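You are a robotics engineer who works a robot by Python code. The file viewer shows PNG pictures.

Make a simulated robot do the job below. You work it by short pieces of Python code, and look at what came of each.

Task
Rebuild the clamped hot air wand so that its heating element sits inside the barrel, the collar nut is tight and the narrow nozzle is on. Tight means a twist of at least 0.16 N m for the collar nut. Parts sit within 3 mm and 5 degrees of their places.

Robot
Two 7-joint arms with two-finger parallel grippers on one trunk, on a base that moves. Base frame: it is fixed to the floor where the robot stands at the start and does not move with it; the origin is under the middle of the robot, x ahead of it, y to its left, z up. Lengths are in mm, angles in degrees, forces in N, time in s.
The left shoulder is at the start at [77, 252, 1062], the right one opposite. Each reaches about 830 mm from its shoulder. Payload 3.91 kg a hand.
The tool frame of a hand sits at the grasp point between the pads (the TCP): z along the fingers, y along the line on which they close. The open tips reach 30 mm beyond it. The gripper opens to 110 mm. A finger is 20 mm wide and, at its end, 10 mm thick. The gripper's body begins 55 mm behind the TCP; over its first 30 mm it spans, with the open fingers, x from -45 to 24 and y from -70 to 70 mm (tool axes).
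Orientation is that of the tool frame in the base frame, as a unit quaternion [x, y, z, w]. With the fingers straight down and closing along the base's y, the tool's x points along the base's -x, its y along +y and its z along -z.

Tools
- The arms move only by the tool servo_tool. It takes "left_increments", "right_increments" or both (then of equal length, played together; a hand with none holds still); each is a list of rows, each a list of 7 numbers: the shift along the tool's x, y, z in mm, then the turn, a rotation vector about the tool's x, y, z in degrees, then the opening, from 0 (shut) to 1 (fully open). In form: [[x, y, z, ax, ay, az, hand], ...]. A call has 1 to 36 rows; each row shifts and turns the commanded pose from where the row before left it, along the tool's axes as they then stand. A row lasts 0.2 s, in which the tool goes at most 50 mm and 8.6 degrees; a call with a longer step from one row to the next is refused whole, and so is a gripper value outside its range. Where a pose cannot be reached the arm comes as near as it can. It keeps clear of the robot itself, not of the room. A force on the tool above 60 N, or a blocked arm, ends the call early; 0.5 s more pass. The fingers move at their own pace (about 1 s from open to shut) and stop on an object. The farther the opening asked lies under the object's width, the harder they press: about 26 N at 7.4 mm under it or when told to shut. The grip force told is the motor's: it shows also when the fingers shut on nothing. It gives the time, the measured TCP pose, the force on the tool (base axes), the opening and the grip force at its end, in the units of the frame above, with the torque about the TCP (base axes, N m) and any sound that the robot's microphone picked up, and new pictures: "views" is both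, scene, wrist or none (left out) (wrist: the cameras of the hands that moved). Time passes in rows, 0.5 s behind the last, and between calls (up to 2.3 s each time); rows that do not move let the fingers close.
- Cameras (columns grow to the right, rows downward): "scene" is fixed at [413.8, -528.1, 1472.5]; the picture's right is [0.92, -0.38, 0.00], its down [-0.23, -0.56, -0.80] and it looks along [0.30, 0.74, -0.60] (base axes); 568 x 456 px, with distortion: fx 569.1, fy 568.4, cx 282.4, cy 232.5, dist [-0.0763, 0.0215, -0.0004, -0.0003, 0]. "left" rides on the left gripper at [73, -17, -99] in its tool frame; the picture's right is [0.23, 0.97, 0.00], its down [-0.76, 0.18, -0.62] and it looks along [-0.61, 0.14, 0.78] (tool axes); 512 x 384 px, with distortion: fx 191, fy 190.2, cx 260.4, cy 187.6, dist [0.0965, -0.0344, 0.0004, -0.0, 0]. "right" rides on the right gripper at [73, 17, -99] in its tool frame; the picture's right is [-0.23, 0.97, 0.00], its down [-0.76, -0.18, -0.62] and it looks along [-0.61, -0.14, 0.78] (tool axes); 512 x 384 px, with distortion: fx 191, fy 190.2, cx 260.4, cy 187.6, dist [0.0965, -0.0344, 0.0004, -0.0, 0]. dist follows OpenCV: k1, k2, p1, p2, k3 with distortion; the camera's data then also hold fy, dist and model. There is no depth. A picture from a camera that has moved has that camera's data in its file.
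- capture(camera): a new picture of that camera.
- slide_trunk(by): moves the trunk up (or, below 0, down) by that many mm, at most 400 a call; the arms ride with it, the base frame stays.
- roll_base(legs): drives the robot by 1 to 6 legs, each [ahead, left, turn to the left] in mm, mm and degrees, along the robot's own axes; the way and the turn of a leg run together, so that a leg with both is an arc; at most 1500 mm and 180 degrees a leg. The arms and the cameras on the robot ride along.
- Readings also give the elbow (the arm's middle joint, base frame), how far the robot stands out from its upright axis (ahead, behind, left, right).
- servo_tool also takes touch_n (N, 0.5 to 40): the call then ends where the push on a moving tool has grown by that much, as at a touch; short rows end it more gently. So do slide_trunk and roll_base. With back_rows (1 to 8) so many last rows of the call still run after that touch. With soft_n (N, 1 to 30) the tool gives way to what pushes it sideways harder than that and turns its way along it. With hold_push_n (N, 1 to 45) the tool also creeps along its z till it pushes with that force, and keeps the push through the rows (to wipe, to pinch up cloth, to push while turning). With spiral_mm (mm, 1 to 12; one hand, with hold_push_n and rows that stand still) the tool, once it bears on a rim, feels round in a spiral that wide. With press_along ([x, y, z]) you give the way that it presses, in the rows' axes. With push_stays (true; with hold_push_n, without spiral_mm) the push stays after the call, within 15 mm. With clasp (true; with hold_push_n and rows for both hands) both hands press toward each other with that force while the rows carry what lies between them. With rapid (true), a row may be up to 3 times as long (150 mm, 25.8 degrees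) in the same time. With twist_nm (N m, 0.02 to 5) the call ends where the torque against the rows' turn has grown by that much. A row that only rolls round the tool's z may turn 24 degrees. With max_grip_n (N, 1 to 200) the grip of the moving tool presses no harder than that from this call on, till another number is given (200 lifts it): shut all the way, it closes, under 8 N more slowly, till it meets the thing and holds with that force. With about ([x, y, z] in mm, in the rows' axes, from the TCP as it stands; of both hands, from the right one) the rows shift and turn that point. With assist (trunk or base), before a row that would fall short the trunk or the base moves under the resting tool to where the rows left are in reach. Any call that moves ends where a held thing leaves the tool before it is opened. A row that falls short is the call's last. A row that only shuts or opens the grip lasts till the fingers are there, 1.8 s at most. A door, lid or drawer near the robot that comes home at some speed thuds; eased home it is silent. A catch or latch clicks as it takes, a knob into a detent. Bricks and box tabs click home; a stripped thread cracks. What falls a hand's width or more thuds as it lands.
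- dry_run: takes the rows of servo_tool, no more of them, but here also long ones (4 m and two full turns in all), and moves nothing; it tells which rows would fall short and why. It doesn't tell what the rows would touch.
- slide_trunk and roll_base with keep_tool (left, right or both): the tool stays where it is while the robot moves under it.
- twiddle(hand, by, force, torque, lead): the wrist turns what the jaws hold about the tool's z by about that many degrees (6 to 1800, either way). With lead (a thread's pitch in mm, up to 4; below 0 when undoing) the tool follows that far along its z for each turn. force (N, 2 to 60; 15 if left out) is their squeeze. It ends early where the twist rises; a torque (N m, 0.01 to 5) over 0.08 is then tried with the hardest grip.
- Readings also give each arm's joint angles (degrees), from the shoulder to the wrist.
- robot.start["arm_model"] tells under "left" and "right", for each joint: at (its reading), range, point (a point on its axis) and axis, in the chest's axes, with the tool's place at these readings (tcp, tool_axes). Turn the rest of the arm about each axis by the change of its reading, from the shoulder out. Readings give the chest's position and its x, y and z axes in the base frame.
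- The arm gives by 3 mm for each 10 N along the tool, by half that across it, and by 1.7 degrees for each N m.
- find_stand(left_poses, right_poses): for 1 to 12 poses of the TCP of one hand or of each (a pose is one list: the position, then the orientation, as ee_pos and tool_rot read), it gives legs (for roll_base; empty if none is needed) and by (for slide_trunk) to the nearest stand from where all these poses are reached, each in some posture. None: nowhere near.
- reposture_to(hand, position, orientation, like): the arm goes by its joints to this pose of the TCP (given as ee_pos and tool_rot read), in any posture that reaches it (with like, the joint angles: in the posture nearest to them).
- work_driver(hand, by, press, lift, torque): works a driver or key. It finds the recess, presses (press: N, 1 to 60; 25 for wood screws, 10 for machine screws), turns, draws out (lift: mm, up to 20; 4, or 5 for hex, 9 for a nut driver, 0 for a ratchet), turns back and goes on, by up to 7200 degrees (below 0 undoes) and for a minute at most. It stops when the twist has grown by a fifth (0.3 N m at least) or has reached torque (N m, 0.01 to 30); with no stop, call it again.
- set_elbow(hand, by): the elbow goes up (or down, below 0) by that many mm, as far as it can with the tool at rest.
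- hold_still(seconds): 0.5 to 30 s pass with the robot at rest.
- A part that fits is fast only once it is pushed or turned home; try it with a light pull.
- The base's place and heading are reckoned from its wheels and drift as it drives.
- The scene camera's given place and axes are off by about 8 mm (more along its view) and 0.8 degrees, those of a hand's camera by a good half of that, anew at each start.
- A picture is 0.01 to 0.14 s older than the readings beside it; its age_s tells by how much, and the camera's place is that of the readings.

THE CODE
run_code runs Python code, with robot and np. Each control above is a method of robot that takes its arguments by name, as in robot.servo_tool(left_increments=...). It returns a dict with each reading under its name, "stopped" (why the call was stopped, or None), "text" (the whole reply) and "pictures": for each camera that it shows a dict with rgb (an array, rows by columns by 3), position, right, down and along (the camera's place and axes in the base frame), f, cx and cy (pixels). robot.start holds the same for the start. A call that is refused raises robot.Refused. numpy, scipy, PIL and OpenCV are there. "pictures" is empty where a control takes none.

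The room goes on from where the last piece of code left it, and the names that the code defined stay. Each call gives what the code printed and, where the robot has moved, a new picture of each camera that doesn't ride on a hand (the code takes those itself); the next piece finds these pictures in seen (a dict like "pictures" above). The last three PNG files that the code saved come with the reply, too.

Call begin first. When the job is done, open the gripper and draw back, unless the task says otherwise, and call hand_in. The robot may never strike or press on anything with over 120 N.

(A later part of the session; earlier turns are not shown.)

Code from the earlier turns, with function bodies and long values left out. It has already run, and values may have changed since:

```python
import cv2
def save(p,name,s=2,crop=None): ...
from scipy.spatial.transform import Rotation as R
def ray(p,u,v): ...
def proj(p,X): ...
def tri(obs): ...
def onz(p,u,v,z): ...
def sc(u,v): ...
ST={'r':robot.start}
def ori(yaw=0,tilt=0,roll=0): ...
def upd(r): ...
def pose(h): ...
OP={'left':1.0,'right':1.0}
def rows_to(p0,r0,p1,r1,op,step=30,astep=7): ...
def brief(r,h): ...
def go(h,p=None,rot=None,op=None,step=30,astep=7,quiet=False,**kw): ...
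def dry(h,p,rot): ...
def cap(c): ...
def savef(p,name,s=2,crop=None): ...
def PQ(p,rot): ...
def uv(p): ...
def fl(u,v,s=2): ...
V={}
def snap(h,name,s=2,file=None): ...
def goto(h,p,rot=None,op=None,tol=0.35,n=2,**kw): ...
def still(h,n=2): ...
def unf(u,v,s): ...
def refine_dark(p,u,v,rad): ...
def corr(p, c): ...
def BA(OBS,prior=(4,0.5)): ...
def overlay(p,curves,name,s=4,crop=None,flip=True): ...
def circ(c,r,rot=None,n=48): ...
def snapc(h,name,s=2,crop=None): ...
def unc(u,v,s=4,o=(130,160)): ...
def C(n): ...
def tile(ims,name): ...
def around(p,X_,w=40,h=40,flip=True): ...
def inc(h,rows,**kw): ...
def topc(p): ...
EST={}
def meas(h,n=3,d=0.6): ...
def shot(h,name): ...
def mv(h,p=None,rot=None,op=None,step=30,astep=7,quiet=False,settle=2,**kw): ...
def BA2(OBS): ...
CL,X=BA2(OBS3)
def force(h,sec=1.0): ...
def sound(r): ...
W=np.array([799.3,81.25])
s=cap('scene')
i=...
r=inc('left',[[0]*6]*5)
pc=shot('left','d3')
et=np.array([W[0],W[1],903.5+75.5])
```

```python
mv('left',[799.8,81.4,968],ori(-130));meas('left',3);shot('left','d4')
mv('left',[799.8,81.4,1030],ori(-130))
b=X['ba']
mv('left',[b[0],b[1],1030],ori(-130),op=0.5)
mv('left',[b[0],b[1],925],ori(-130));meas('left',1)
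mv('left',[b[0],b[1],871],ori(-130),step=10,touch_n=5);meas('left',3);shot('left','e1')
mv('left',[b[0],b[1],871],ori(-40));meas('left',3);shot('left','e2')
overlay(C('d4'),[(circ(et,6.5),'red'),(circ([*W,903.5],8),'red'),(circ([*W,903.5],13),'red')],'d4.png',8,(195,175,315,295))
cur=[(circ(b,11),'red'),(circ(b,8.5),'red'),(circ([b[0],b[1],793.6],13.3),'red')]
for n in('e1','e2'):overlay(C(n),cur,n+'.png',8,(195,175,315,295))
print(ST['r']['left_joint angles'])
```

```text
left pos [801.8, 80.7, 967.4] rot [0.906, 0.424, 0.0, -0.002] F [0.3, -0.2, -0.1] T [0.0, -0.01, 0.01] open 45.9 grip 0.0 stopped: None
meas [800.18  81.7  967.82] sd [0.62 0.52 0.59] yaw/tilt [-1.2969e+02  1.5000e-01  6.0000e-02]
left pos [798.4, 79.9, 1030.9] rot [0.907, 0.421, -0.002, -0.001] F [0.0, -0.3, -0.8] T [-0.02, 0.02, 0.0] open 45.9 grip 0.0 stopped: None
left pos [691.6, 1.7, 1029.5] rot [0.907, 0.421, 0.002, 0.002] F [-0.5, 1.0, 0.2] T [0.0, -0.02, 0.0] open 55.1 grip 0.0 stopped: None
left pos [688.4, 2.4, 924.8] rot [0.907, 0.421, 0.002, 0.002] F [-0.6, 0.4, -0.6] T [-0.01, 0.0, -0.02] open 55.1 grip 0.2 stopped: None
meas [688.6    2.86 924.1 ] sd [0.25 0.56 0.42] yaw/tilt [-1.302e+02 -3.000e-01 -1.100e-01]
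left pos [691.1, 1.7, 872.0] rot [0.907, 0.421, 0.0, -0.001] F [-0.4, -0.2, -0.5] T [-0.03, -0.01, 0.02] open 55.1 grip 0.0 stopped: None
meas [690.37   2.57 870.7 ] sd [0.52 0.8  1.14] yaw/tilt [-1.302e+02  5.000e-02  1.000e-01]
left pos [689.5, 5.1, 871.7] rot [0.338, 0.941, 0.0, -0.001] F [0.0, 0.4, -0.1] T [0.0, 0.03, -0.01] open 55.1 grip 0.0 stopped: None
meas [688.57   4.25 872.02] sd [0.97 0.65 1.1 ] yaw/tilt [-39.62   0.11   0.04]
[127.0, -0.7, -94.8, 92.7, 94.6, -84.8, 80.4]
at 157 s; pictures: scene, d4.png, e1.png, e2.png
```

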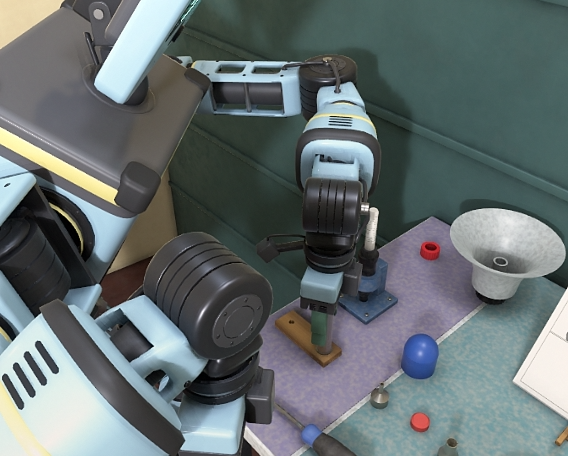

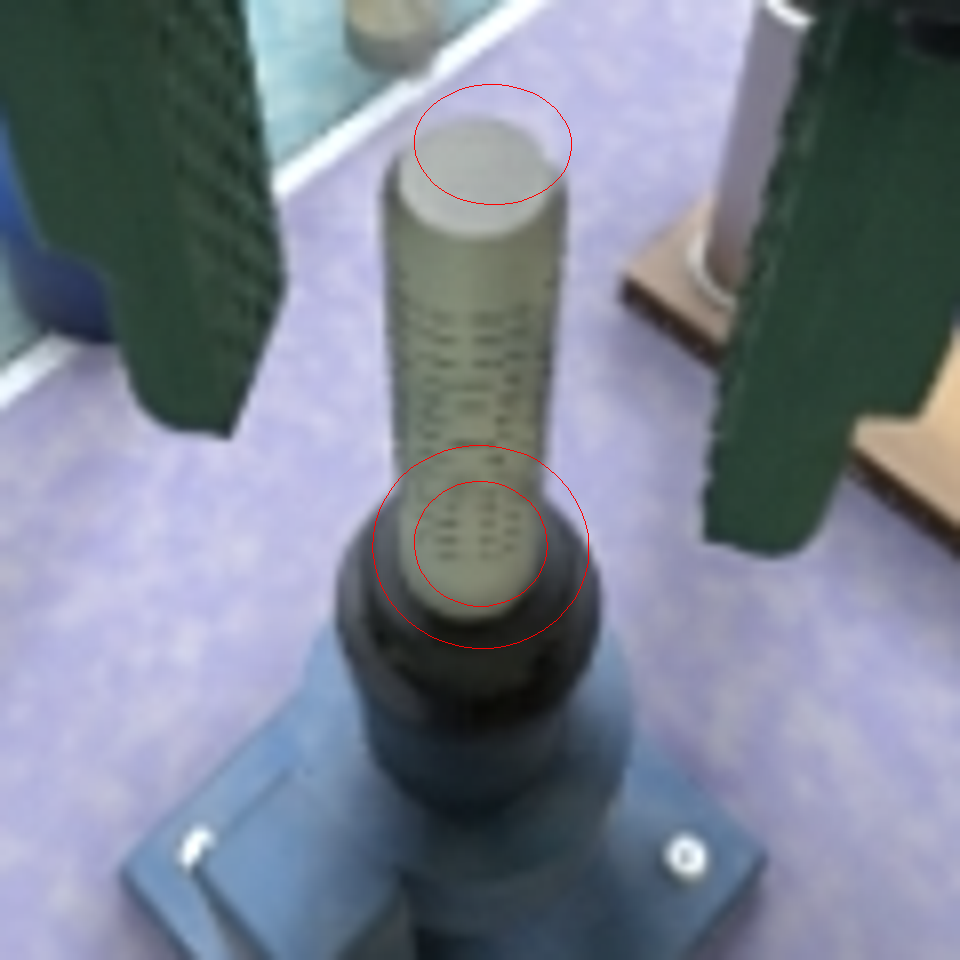

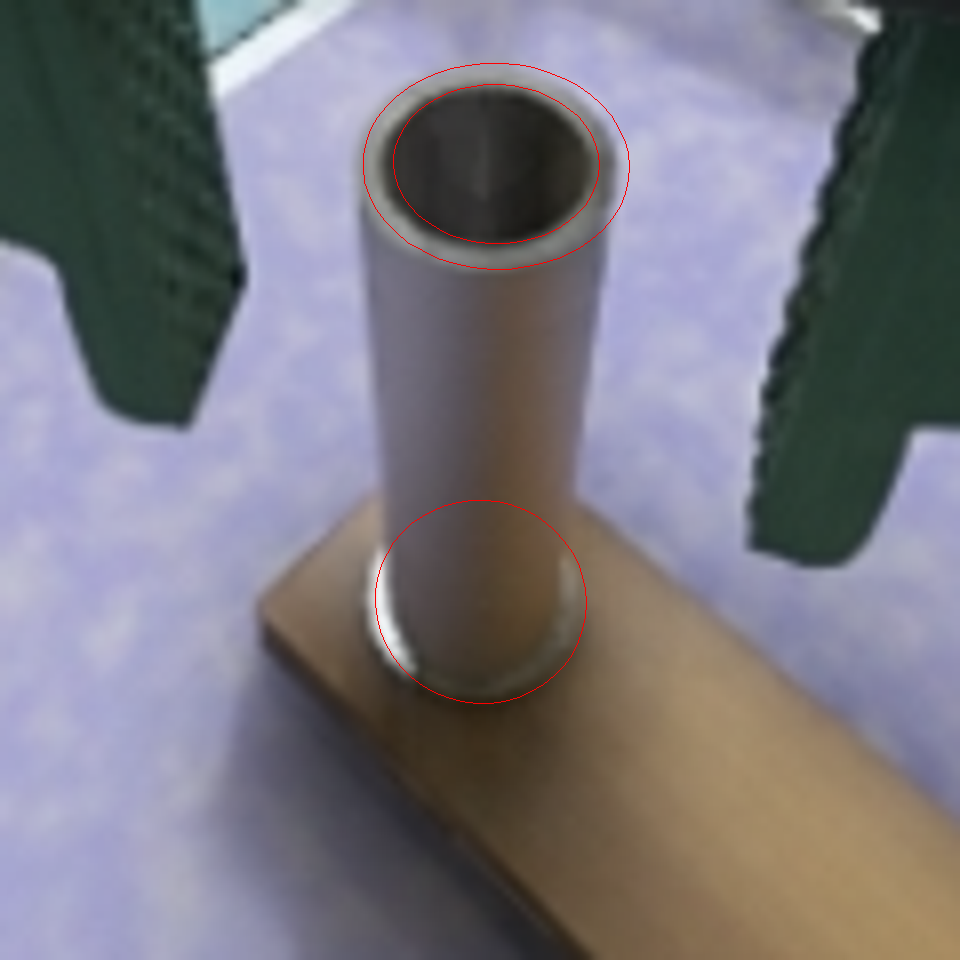

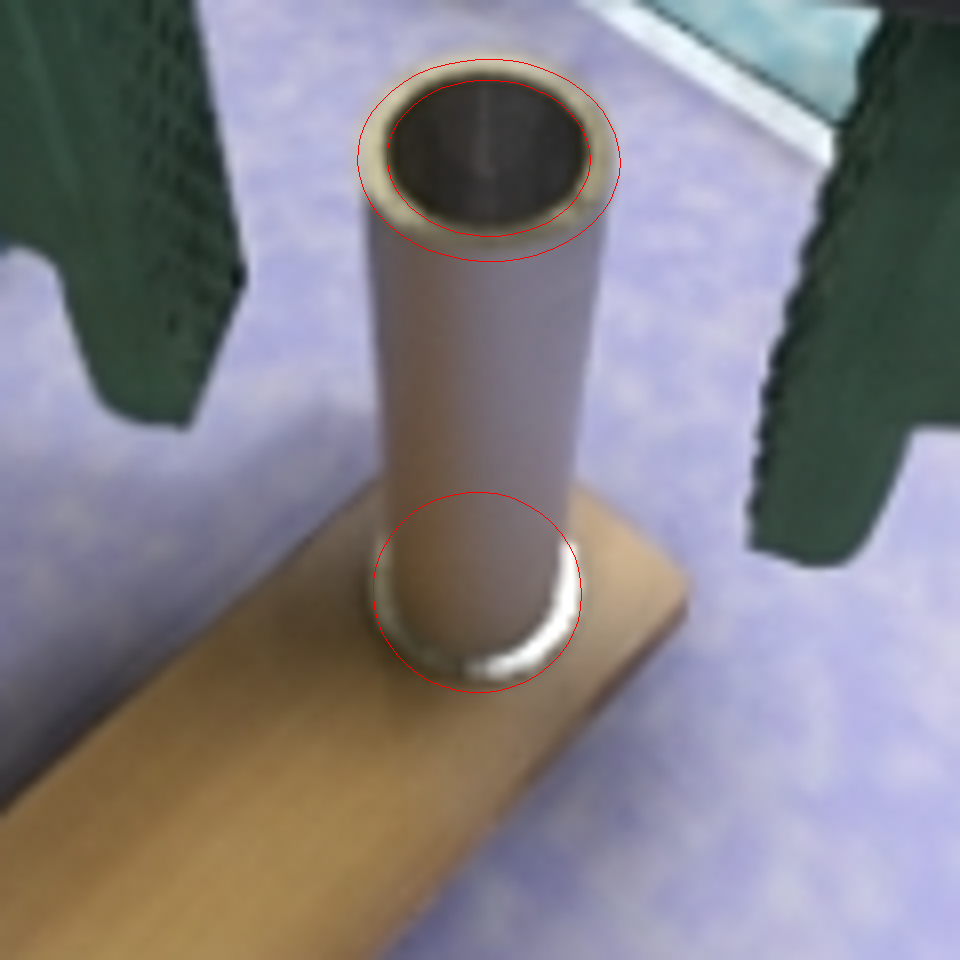

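```python
def pk(n,u,v,s=8,o=(195,175)): return (C(n),*unc(u,v,s,o))
ET,res=tri([pk('d3',490,140),pk('d4',478,177)]);print(ET,res)
BT,res=tri([pk('e1',489,168),pk('e2',487,150)]);print(BT,res)
print(tri([pk('c2',483,149),pk('c3',473,166),pk('c4',487,157)]))
mv('left',[BT[0],BT[1],871],ori(-40))
mv('left',op=0.28,settle=3)
r=mv('left',op=0.0,max_grip_n=20,settle=5);sound(r)
force('left')
pc=shot('left','e3');overlay(pc,[],'e3.png',8,(195,175,315,295))
```

```text
[800.9  81.2 975.8] [0.4, 0.4]
[690.3   3.1 880.8] [0.2, 0.2]
(array([665.2,  75. , 868.9]), [0.1, 0.3, 0.3])
left pos [690.2, 3.0, 870.7] rot [0.343, 0.939, -0.001, -0.001] F [-0.4, 0.6, -0.5] T [-0.01, -0.04, 0.0] open 55.1 grip 0.1 stopped: None
left pos [690.1, 3.1, 870.7] rot [0.343, 0.939, -0.001, -0.001] F [-0.6, 1.4, 0.4] T [0.0, 0.02, 0.03] open 31.1 grip 0.0 stopped: None
left pos [690.1, 3.1, 870.7] rot [0.343, 0.939, -0.001, -0.001] F [0.1, 0.1, 0.7] T [-0.01, -0.02, -0.01] open 20.5 grip 18.2 stopped: None
F [-0.1 -0.2 -0.1] T [ 0.01  0.   -0.02] open 20.5 grip 17.9
at 163 s; pictures: scene, e3.png
```

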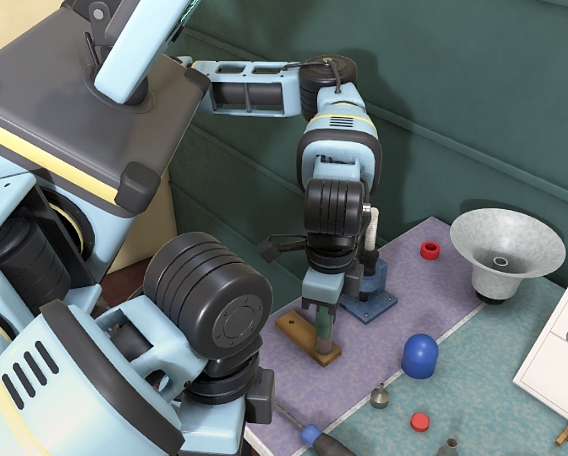

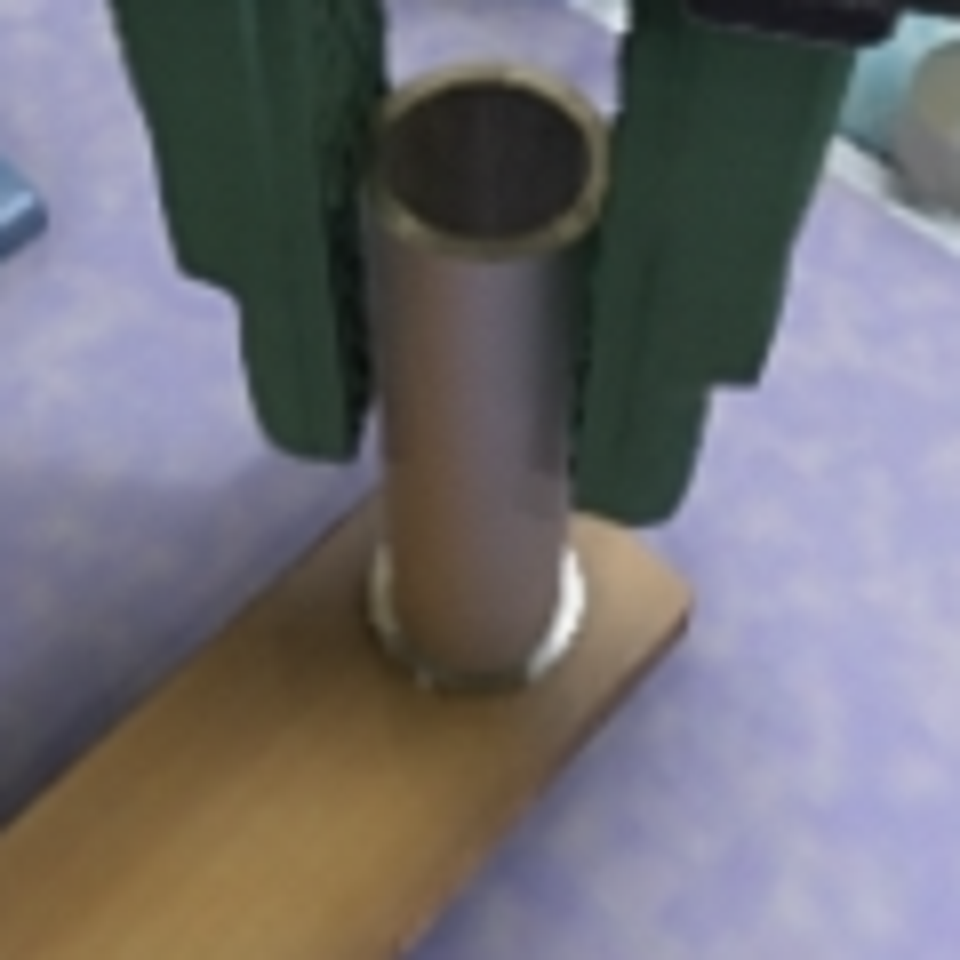

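```python
tg=EST['left'][0].copy()
r=mv('left',tg+[0,0,45],step=4,touch_n=8);sound(r);force('left')
t,ro=meas('left',3)
pc=shot('left','e4');overlay(pc,[(circ([BT[0],BT[1],793.6],8),'red')],'e4.png',8,(195,175,315,295))
s=cap('scene');save(s,'s.png',8,(265,270,385,390))
```

```text
left pos [692.9, 2.8, 915.5] rot [0.343, 0.939, -0.001, -0.001] F [0.2, 0.5, 0.1] T [0.02, 0.01, 0.06] open 20.5 grip 18.4 stopped: None
F [ 0.8 -0.2 -0.7] T [-0.02 -0.01 -0.01] open 20.5 grip 18.3
meas [691.17   3.23 915.98] sd [0.68 0.9  0.6 ] yaw/tilt [-40.13   0.15  -0.07]
at 170 s; pictures: scene, e4.png, s.png
```

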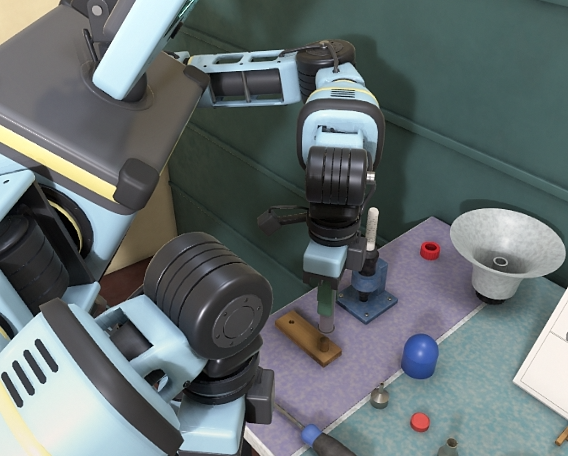

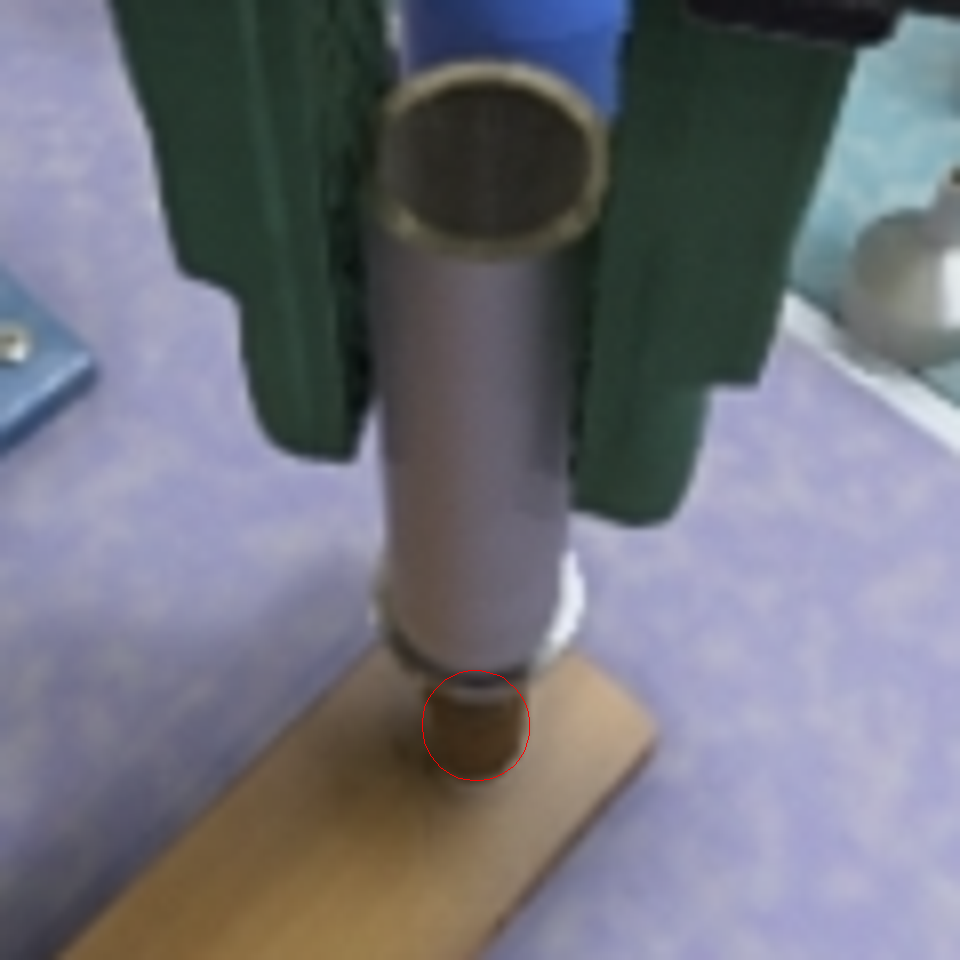

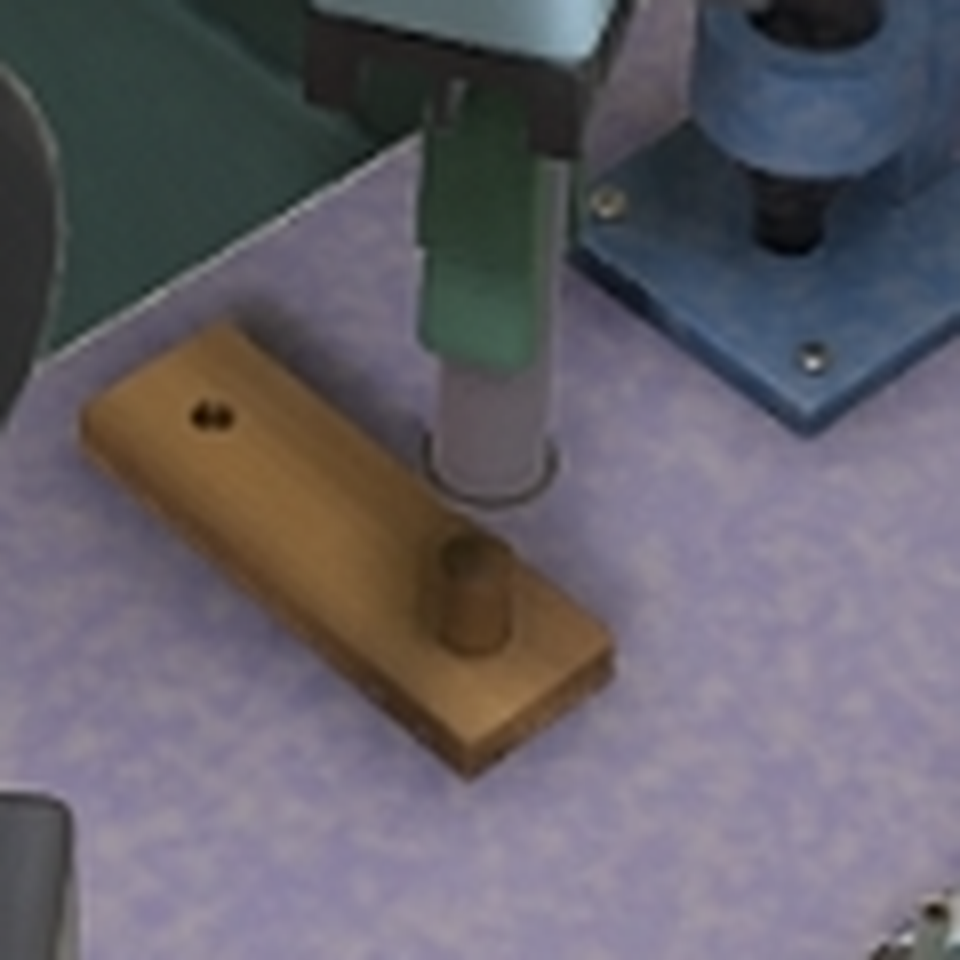

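```python
mv('left',[t[0],t[1],1072],ori(-40))
mv('left',[800.6,81.3,1072],ori(-40))
t,ro=meas('left',4);pc=shot('left','f1')
bb=t+ro.apply([0,0,77.2])
cur=[(circ(bb,13.3),'cyan'),(circ([800.6,81.3,977],6.5),'red'),(circ([800.6,81.3,902.5],13),'red'),(circ([800.6,81.3,902.5],8),'red')]
overlay(pc,cur,'f1.png',8,(195,195,315,315))
s=cap('scene');save(s,'s.png',10,(335,150,415,250))
```

```text
left pos [690.8, 2.3, 1070.7] rot [0.343, 0.939, -0.001, -0.001] F [0.2, -0.7, -0.8] T [0.01, -0.01, -0.03] open 20.5 grip 18.1 stopped: None
left pos [798.8, 80.3, 1073.4] rot [0.343, 0.939, -0.001, -0.001] F [0.2, -0.5, -0.2] T [0.02, 0.0, -0.02] open 20.5 grip 18.8 stopped: None
meas [ 799.19   80.93 1072.69] sd [1.44 0.57 0.51] yaw/tilt [-40.13   0.15  -0.07]
at 177 s; pictures: scene, f1.png, s.png
```

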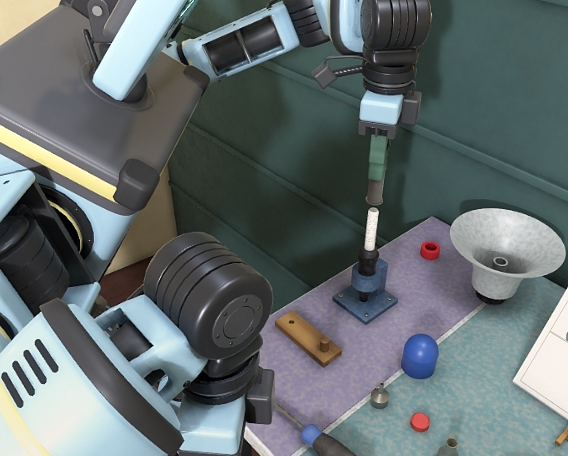

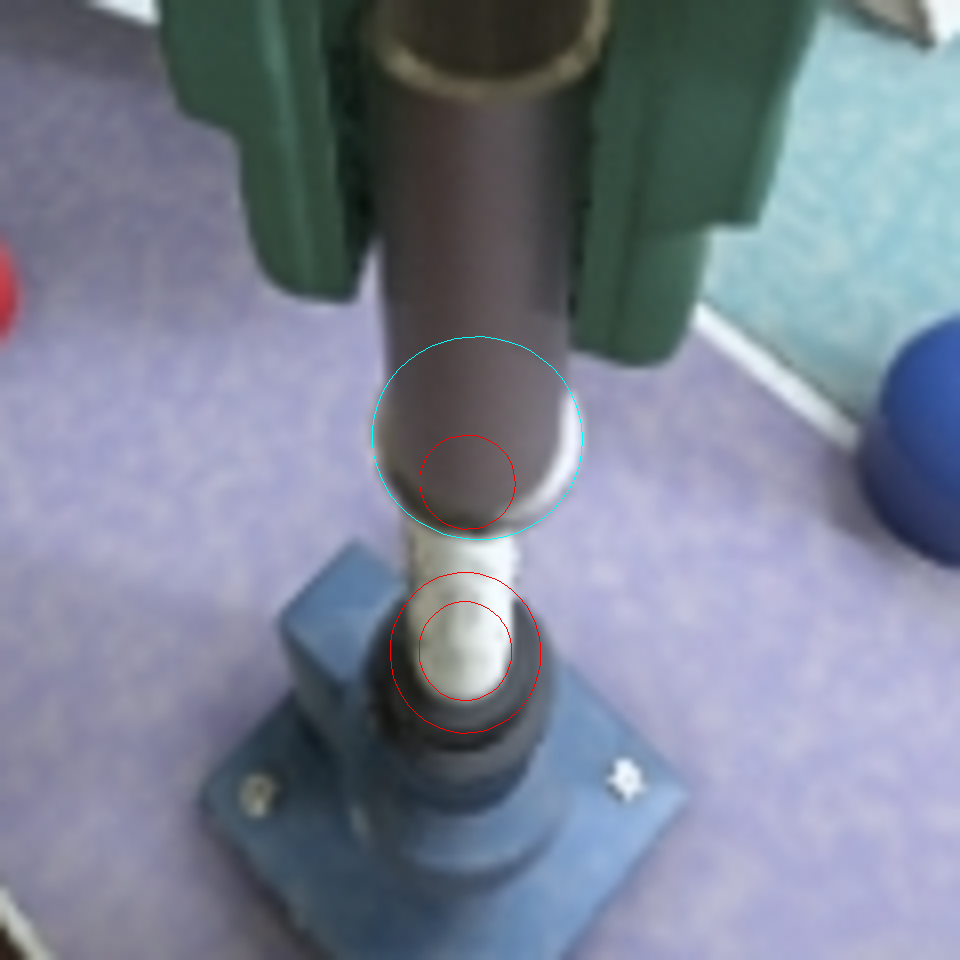

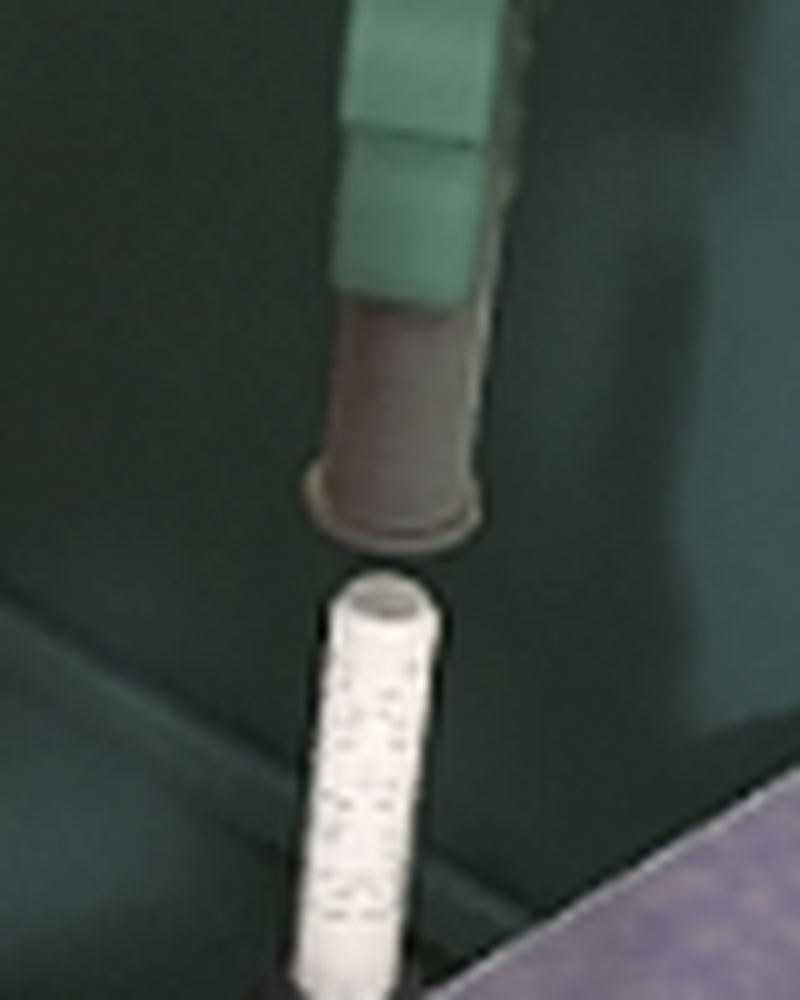

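```python
W=np.array([800.8,81.5])
r=mv('left',[*W,1060],step=5)
r=mv('left',[*W,1046],step=1,touch_n=3.5);sound(r);force('left')
pc=shot('left','f2');overlay(pc,[],'f2.png',8,(195,195,315,315))
s=cap('scene');save(s,'s.png',10,(335,150,415,250))
```

```text
left pos [802.9, 81.1, 1058.9] rot [0.343, 0.939, -0.001, -0.001] F [-0.5, -0.6, -0.6] T [-0.01, 0.05, 0.03] open 20.5 grip 18.3 stopped: None
left pos [803.6, 82.4, 1046.2] rot [0.343, 0.939, -0.001, -0.001] F [-0.1, -0.6, -1.0] T [-0.02, -0.02, 0.03] open 20.5 grip 18.6 stopped: None
   >> heard: pop
F [ 0.4 -0.1 -1.4] T [0.01 0.01 0.01] open 20.5 grip 18.3
at 183 s; pictures: scene, f2.png, s.png
```

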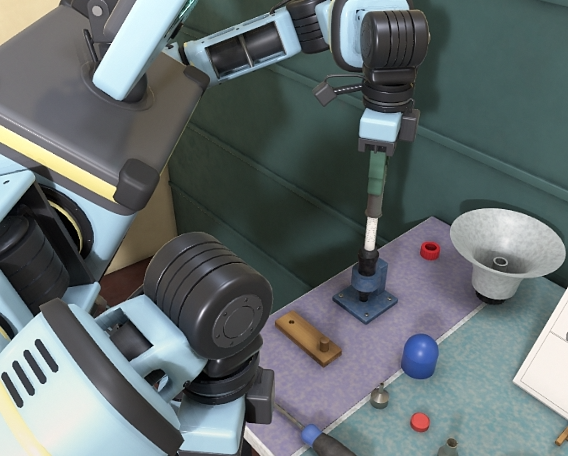

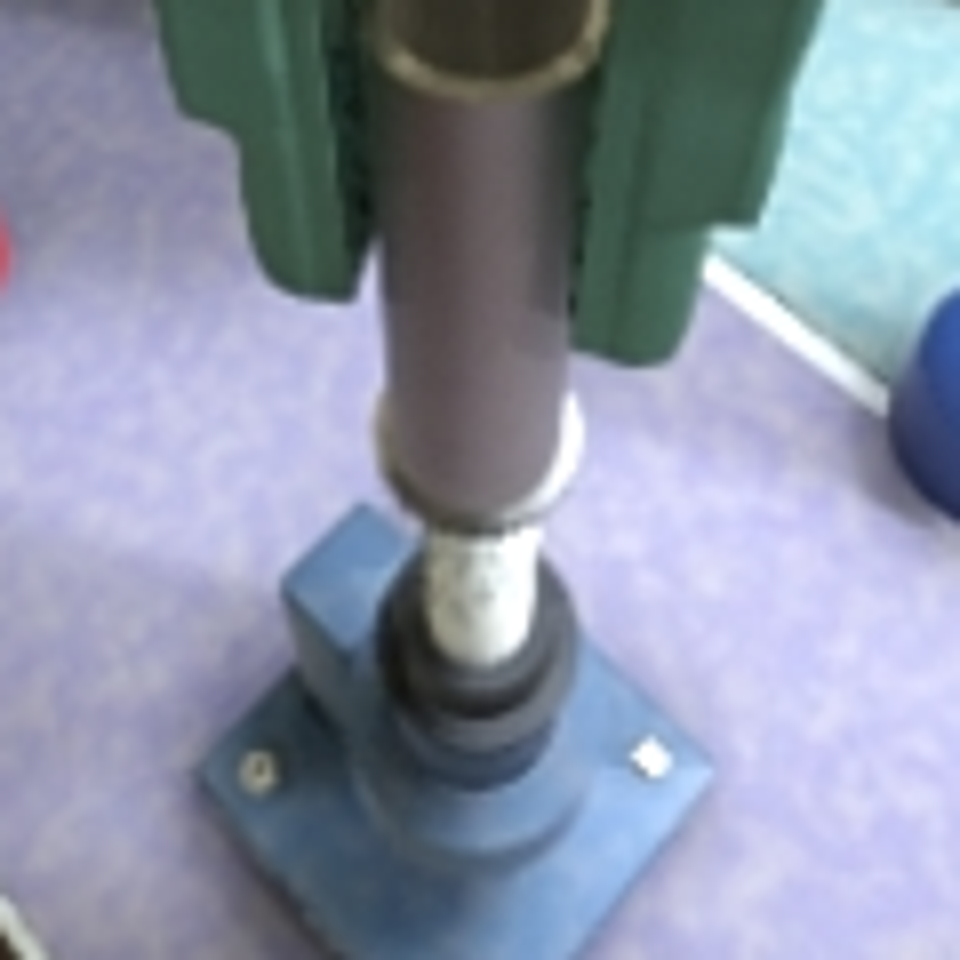

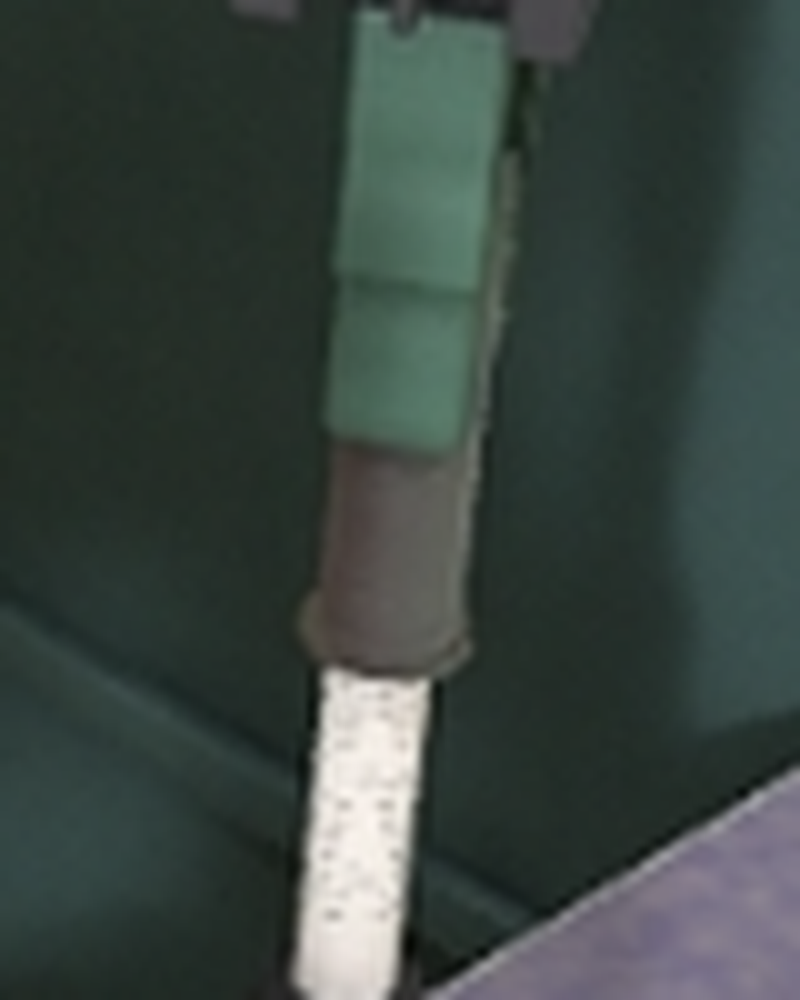

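```python
print(r['text'])
r=inc('left',[[0,0,-1,0,0,0]]*26+[[0]*6]*2,touch_n=3.5);sound(r);brief(r,'left')
t,ro=meas('left',4);pc=shot('left','f3')
bb=t+ro.apply([0,0,77.2])
cur=[(circ(bb,13.3),'cyan'),(circ([800.6,81.3,977],6.5),'red'),(circ([800.6,81.3,902.5],13),'red'),(circ([800.6,81.3,902.5],8),'red')]
overlay(pc,cur,'f3.png',8,(195,195,315,315))
s=cap('scene');save(s,'s.png',10,(335,150,415,250))
```

```text
clock: 181.8
left_ee_pos: [803.6, 82.4, 1046.2]
left_tool_rot: [0.343, 0.939, -0.001, -0.001]
left_contact_force: [-0.1, -0.6, -1.0]
left_mean force: [0.36, -0.17, -0.27]
left_wrist_torque: [-0.02, -0.02, 0.03]
left_opening: 20.5
left_gripper_force: 18.6
left_joint angles: [141.1, 16.3, -85.3, 89.5, 108.6, -99.8, 62.6]
left_elbow: [843.4, 381.5, 1174.7]
right_ee_pos: [472.0, -228.9, 998.8]
right_tool_rot: [0.234, 0.972, -0.001, 0.0]
right_contact_force: [0.0, 0.5, -0.2]
right_mean force: [-0.11, 0.42, -0.03]
right_wrist_torque: [-0.03, 0.0, -0.02]
right_opening: 109.9
right_gripper_force: 0.0
right_joint angles: [137.3, 87.7, -79.5, 130.8, -72.2, 108.8, -134.0]
right_elbow: [190.5, -294.2, 1081.4]
left joints allow a turn about the tool's z of: [230.0, -120.0]
trunk travel left (down, up): [-329.0, 186.0]
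robot x, y, heading: [352.0, 276.9, -27.1]
stands out: [535.0, 311.0, 380.0, 652.0]
chest position: [407.4, 249.3, 1076.4]
chest axes: [[0.7535, -0.3876, -0.531], [0.4574, 0.8893, 0.0], [0.4722, -0.2429, 0.8474]]
heard: pop
stops so far: 1
left pos [802.2, 81.5, 1071.9] rot [0.343, 0.939, -0.001, -0.001] F [0.9, -1.0, -0.5] T [0.01, 0.0, 0.03] open 20.5 grip 18.3 stopped: None
meas [ 801.13   81.54 1071.5 ] sd [1.19 0.47 0.74] yaw/tilt [-40.13   0.15  -0.07]
at 193 s; pictures: scene, f3.png, s.png
```

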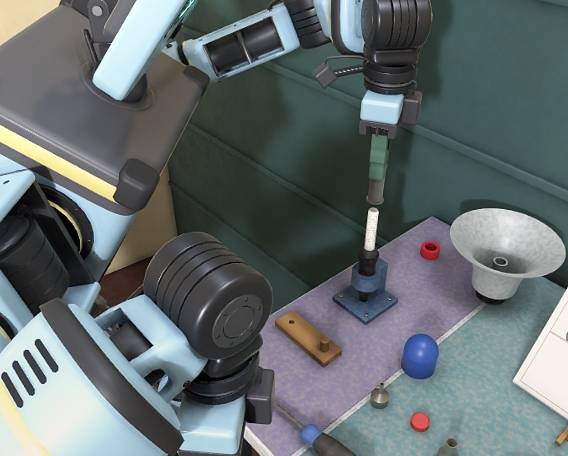

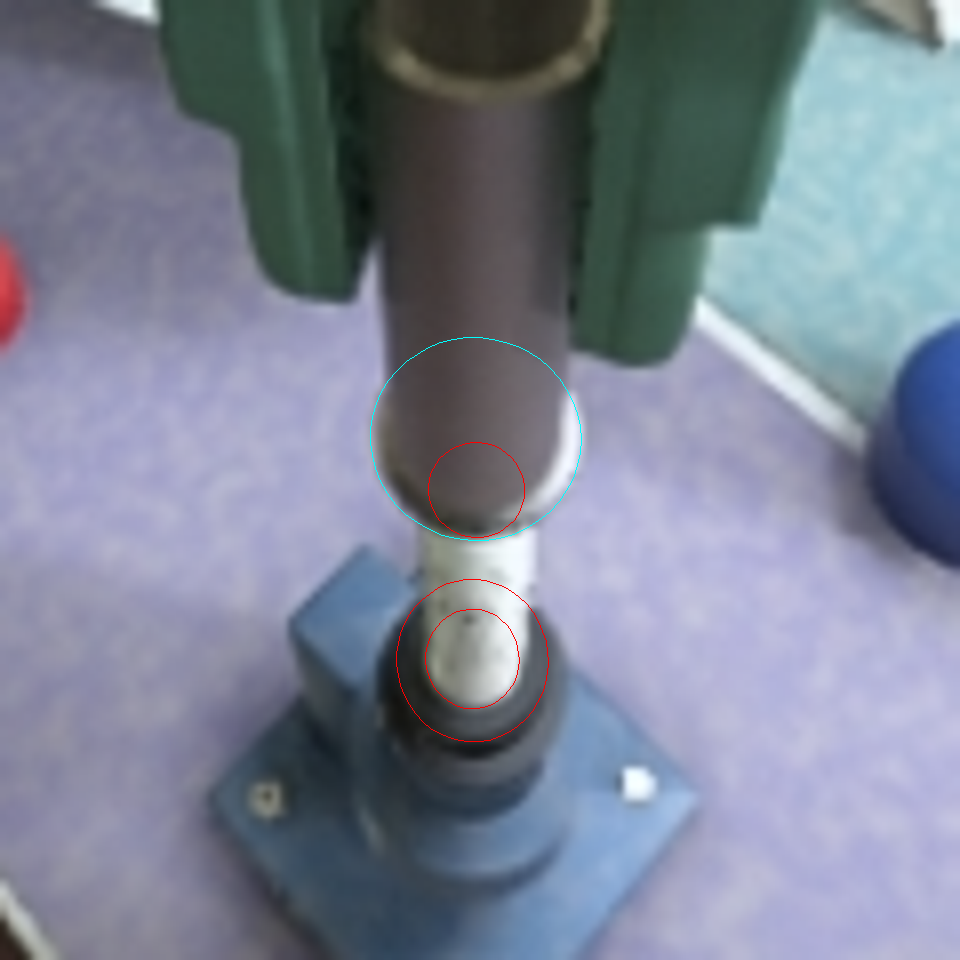

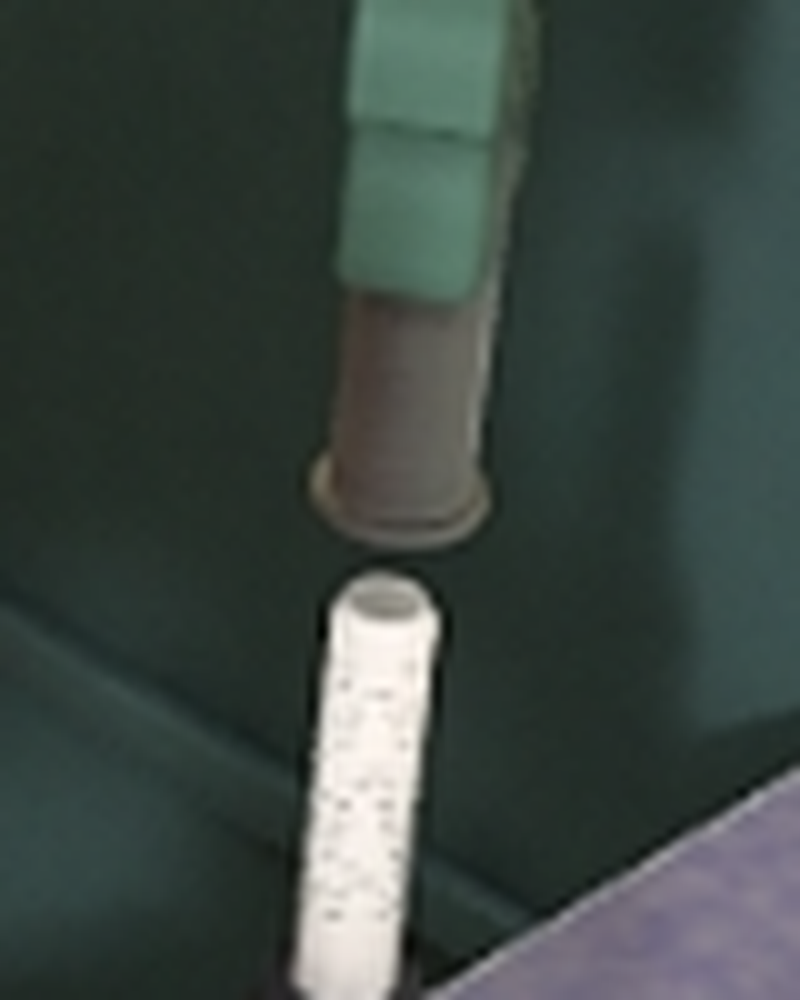

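```python
_mv=mv
def mv(*a,**k):
    r=_mv(*a,**k);sound(r);return r
mv('left',[690.5,3.1,1072],ori(-40))
mv('left',[690.5,3.1,915.9],ori(-40))
t,ro=meas('left',4)
pc=shot('left','e5');overlay(pc,[(circ([BT[0],BT[1],793.6],8),'red')],'e5.png',8,(195,175,315,295))
g=[cv2.cvtColor(V[n]['rgb'],cv2.COLOR_RGB2GRAY).astype(np.float32)[60:112,200:330] for n in('e4','e5')]
print(cv2.phaseCorrelate(*g,cv2.createHanningWindow(g[0].shape[::-1],cv2.CV_32F)))
```

```text
left pos [690.3, 3.1, 1072.0] rot [0.34, 0.94, 0.001, 0.0] F [0.0, -0.1, 0.0] T [0.01, -0.04, 0.05] open 20.5 grip 18.4 stopped: None
left pos [694.2, 1.7, 915.2] rot [0.34, 0.94, 0.001, 0.0] F [-1.4, -0.1, -0.4] T [-0.03, 0.02, 0.01] open 20.5 grip 18.5 stopped: None
meas [692.39   2.65 915.31] sd [0.93 0.58 0.74] yaw/tilt [-39.77  -0.04   0.11]
((-0.3871859735138514, -0.7084064096676492), 0.8914469338248296)
at 201 s; pictures: scene, e5.png
```

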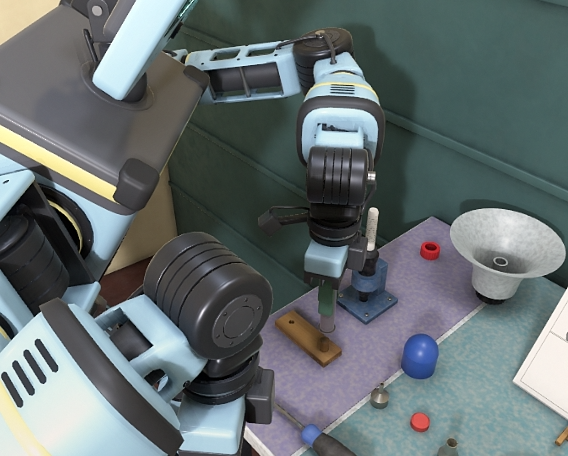

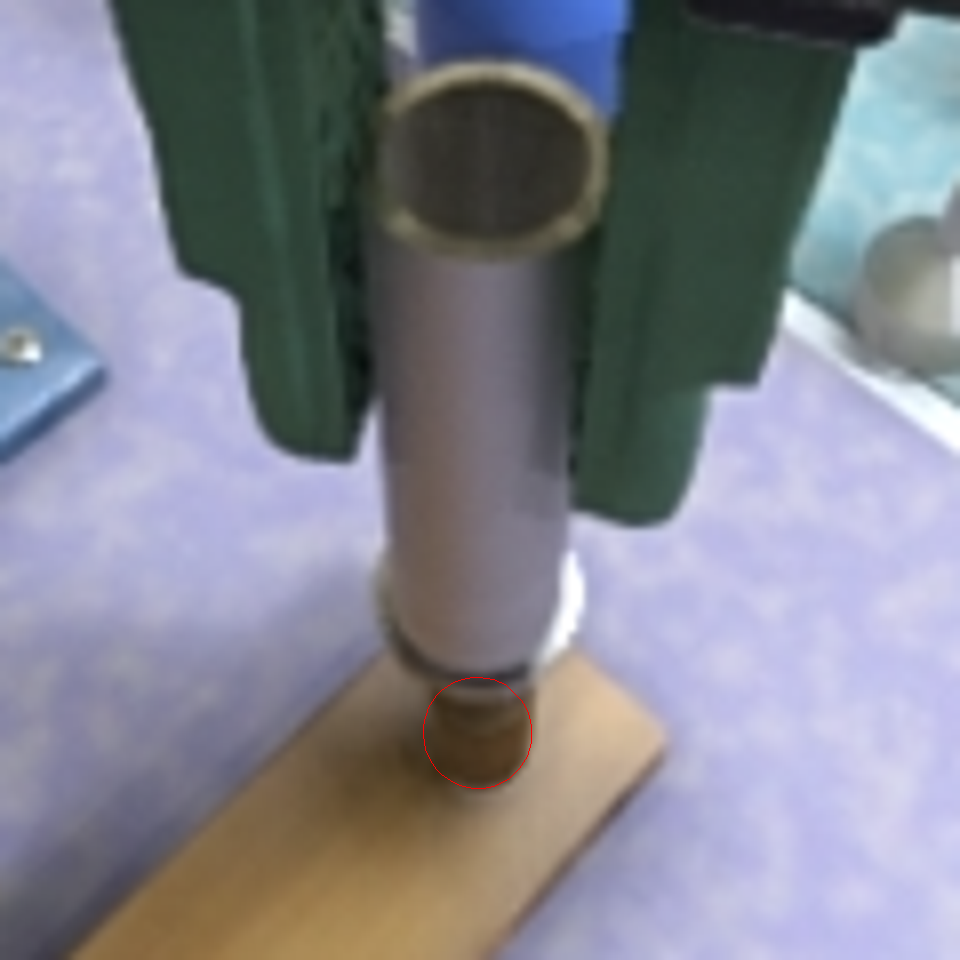

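```python
p=t+[-1.4,0.2,0]
mv('left',p)
r=mv('left',[p[0],p[1],870.5],step=2,touch_n=3.5);force('left')
pc=shot('left','e6');overlay(pc,[],'e6.png',8,(195,175,315,295))
```

```text
left pos [691.6, 3.4, 917.6] rot [0.34, 0.94, 0.001, 0.0] F [-0.9, 0.5, 0.0] T [0.0, -0.03, 0.01] open 20.5 grip 18.1 stopped: None
left pos [691.1, 4.5, 872.7] rot [0.34, 0.94, 0.001, 0.0] F [-0.1, -0.1, -0.6] T [0.02, 0.01, 0.0] open 20.5 grip 17.8 stopped: None
F [-0.6 -0.6 -0.2] T [ 0.03 -0.01  0.  ] open 20.5 grip 18.1
at 208 s; pictures: scene, e6.png
```

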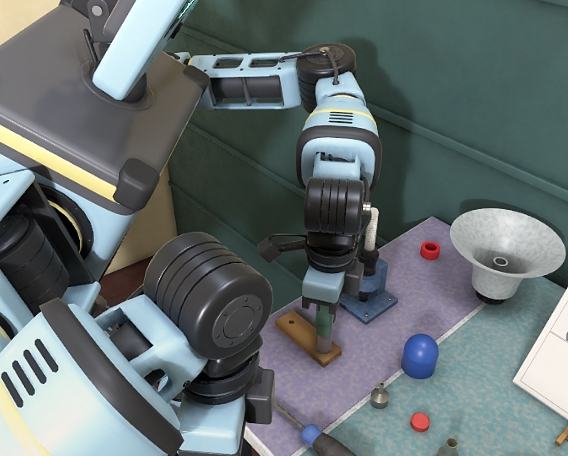

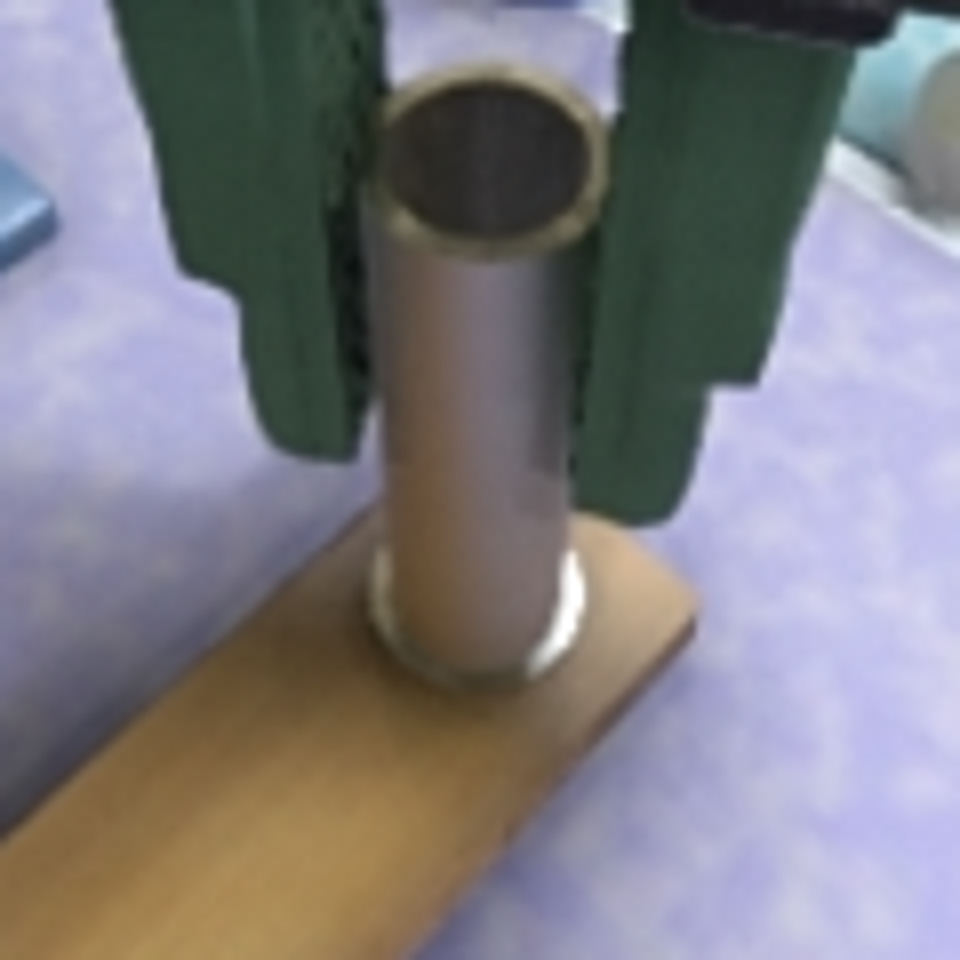

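```python
p=EST['left'][0].copy()
r=mv('left',p-[0,0,2.5],step=0.5,touch_n=2.5)
mv('left',op=0.45,settle=5)
t,ro=meas('left',2)
mv('left',[t[0],t[1],1030],ori(-40))
mv('left',[800.4,81.4,1030],ori(-40))
mv('left',[800.4,81.4,967],ori(-40),step=10,touch_n=4)
t,ro=meas('left',3);pc=shot('left','g1')
overlay(pc,[(circ([800.6,81.3,977],6.5),'red'),(circ([800.6,81.3,902.5],13),'red')],'g1.png',8,(195,175,315,295))
```

```text
left pos [691.8, 4.4, 870.4] rot [0.34, 0.94, 0.001, 0.0] F [-0.4, -0.1, -0.7] T [-0.01, -0.01, -0.02] open 20.5 grip 18.0 stopped: stopped in row 4 (left hand): the force on the tool changed by as much as was asked; the commanded pose now lies on the row's line, as far along as the tool got
   >> stopped in row 4 (left hand): the force on the tool changed by as much as was asked; the commanded pose now lies on the row's line, as far along as the tool got
left pos [691.9, 4.4, 870.4] rot [0.34, 0.94, 0.001, 0.0] F [-0.8, -0.5, -0.1] T [-0.01, -0.02, 0.04] open 49.8 grip 0.0 stopped: None
meas [690.98   2.95 871.15] sd [0.89 0.57 0.58] yaw/tilt [-39.77  -0.04   0.11]
left pos [690.9, 3.4, 1030.6] rot [0.343, 0.939, 0.0, -0.001] F [-0.2, 0.6, 0.5] T [0.03, -0.01, 0.0] open 49.8 grip 0.0 stopped: None
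left pos [801.1, 80.0, 1028.6] rot [0.343, 0.939, 0.0, -0.002] F [0.3, 0.6, 0.0] T [0.0, -0.05, 0.0] open 49.8 grip 0.1 stopped: None
left pos [800.4, 80.8, 966.8] rot [0.343, 0.939, 0.0, -0.001] F [0.1, -0.2, 0.4] T [-0.02, -0.01, 0.01] open 49.8 grip 0.0 stopped: None
meas [800.28  80.82 966.86] sd [0.7  0.71 0.41] yaw/tilt [-4.013e+01  1.100e-01  4.000e-02]
at 222 s; pictures: scene, g1.png
```

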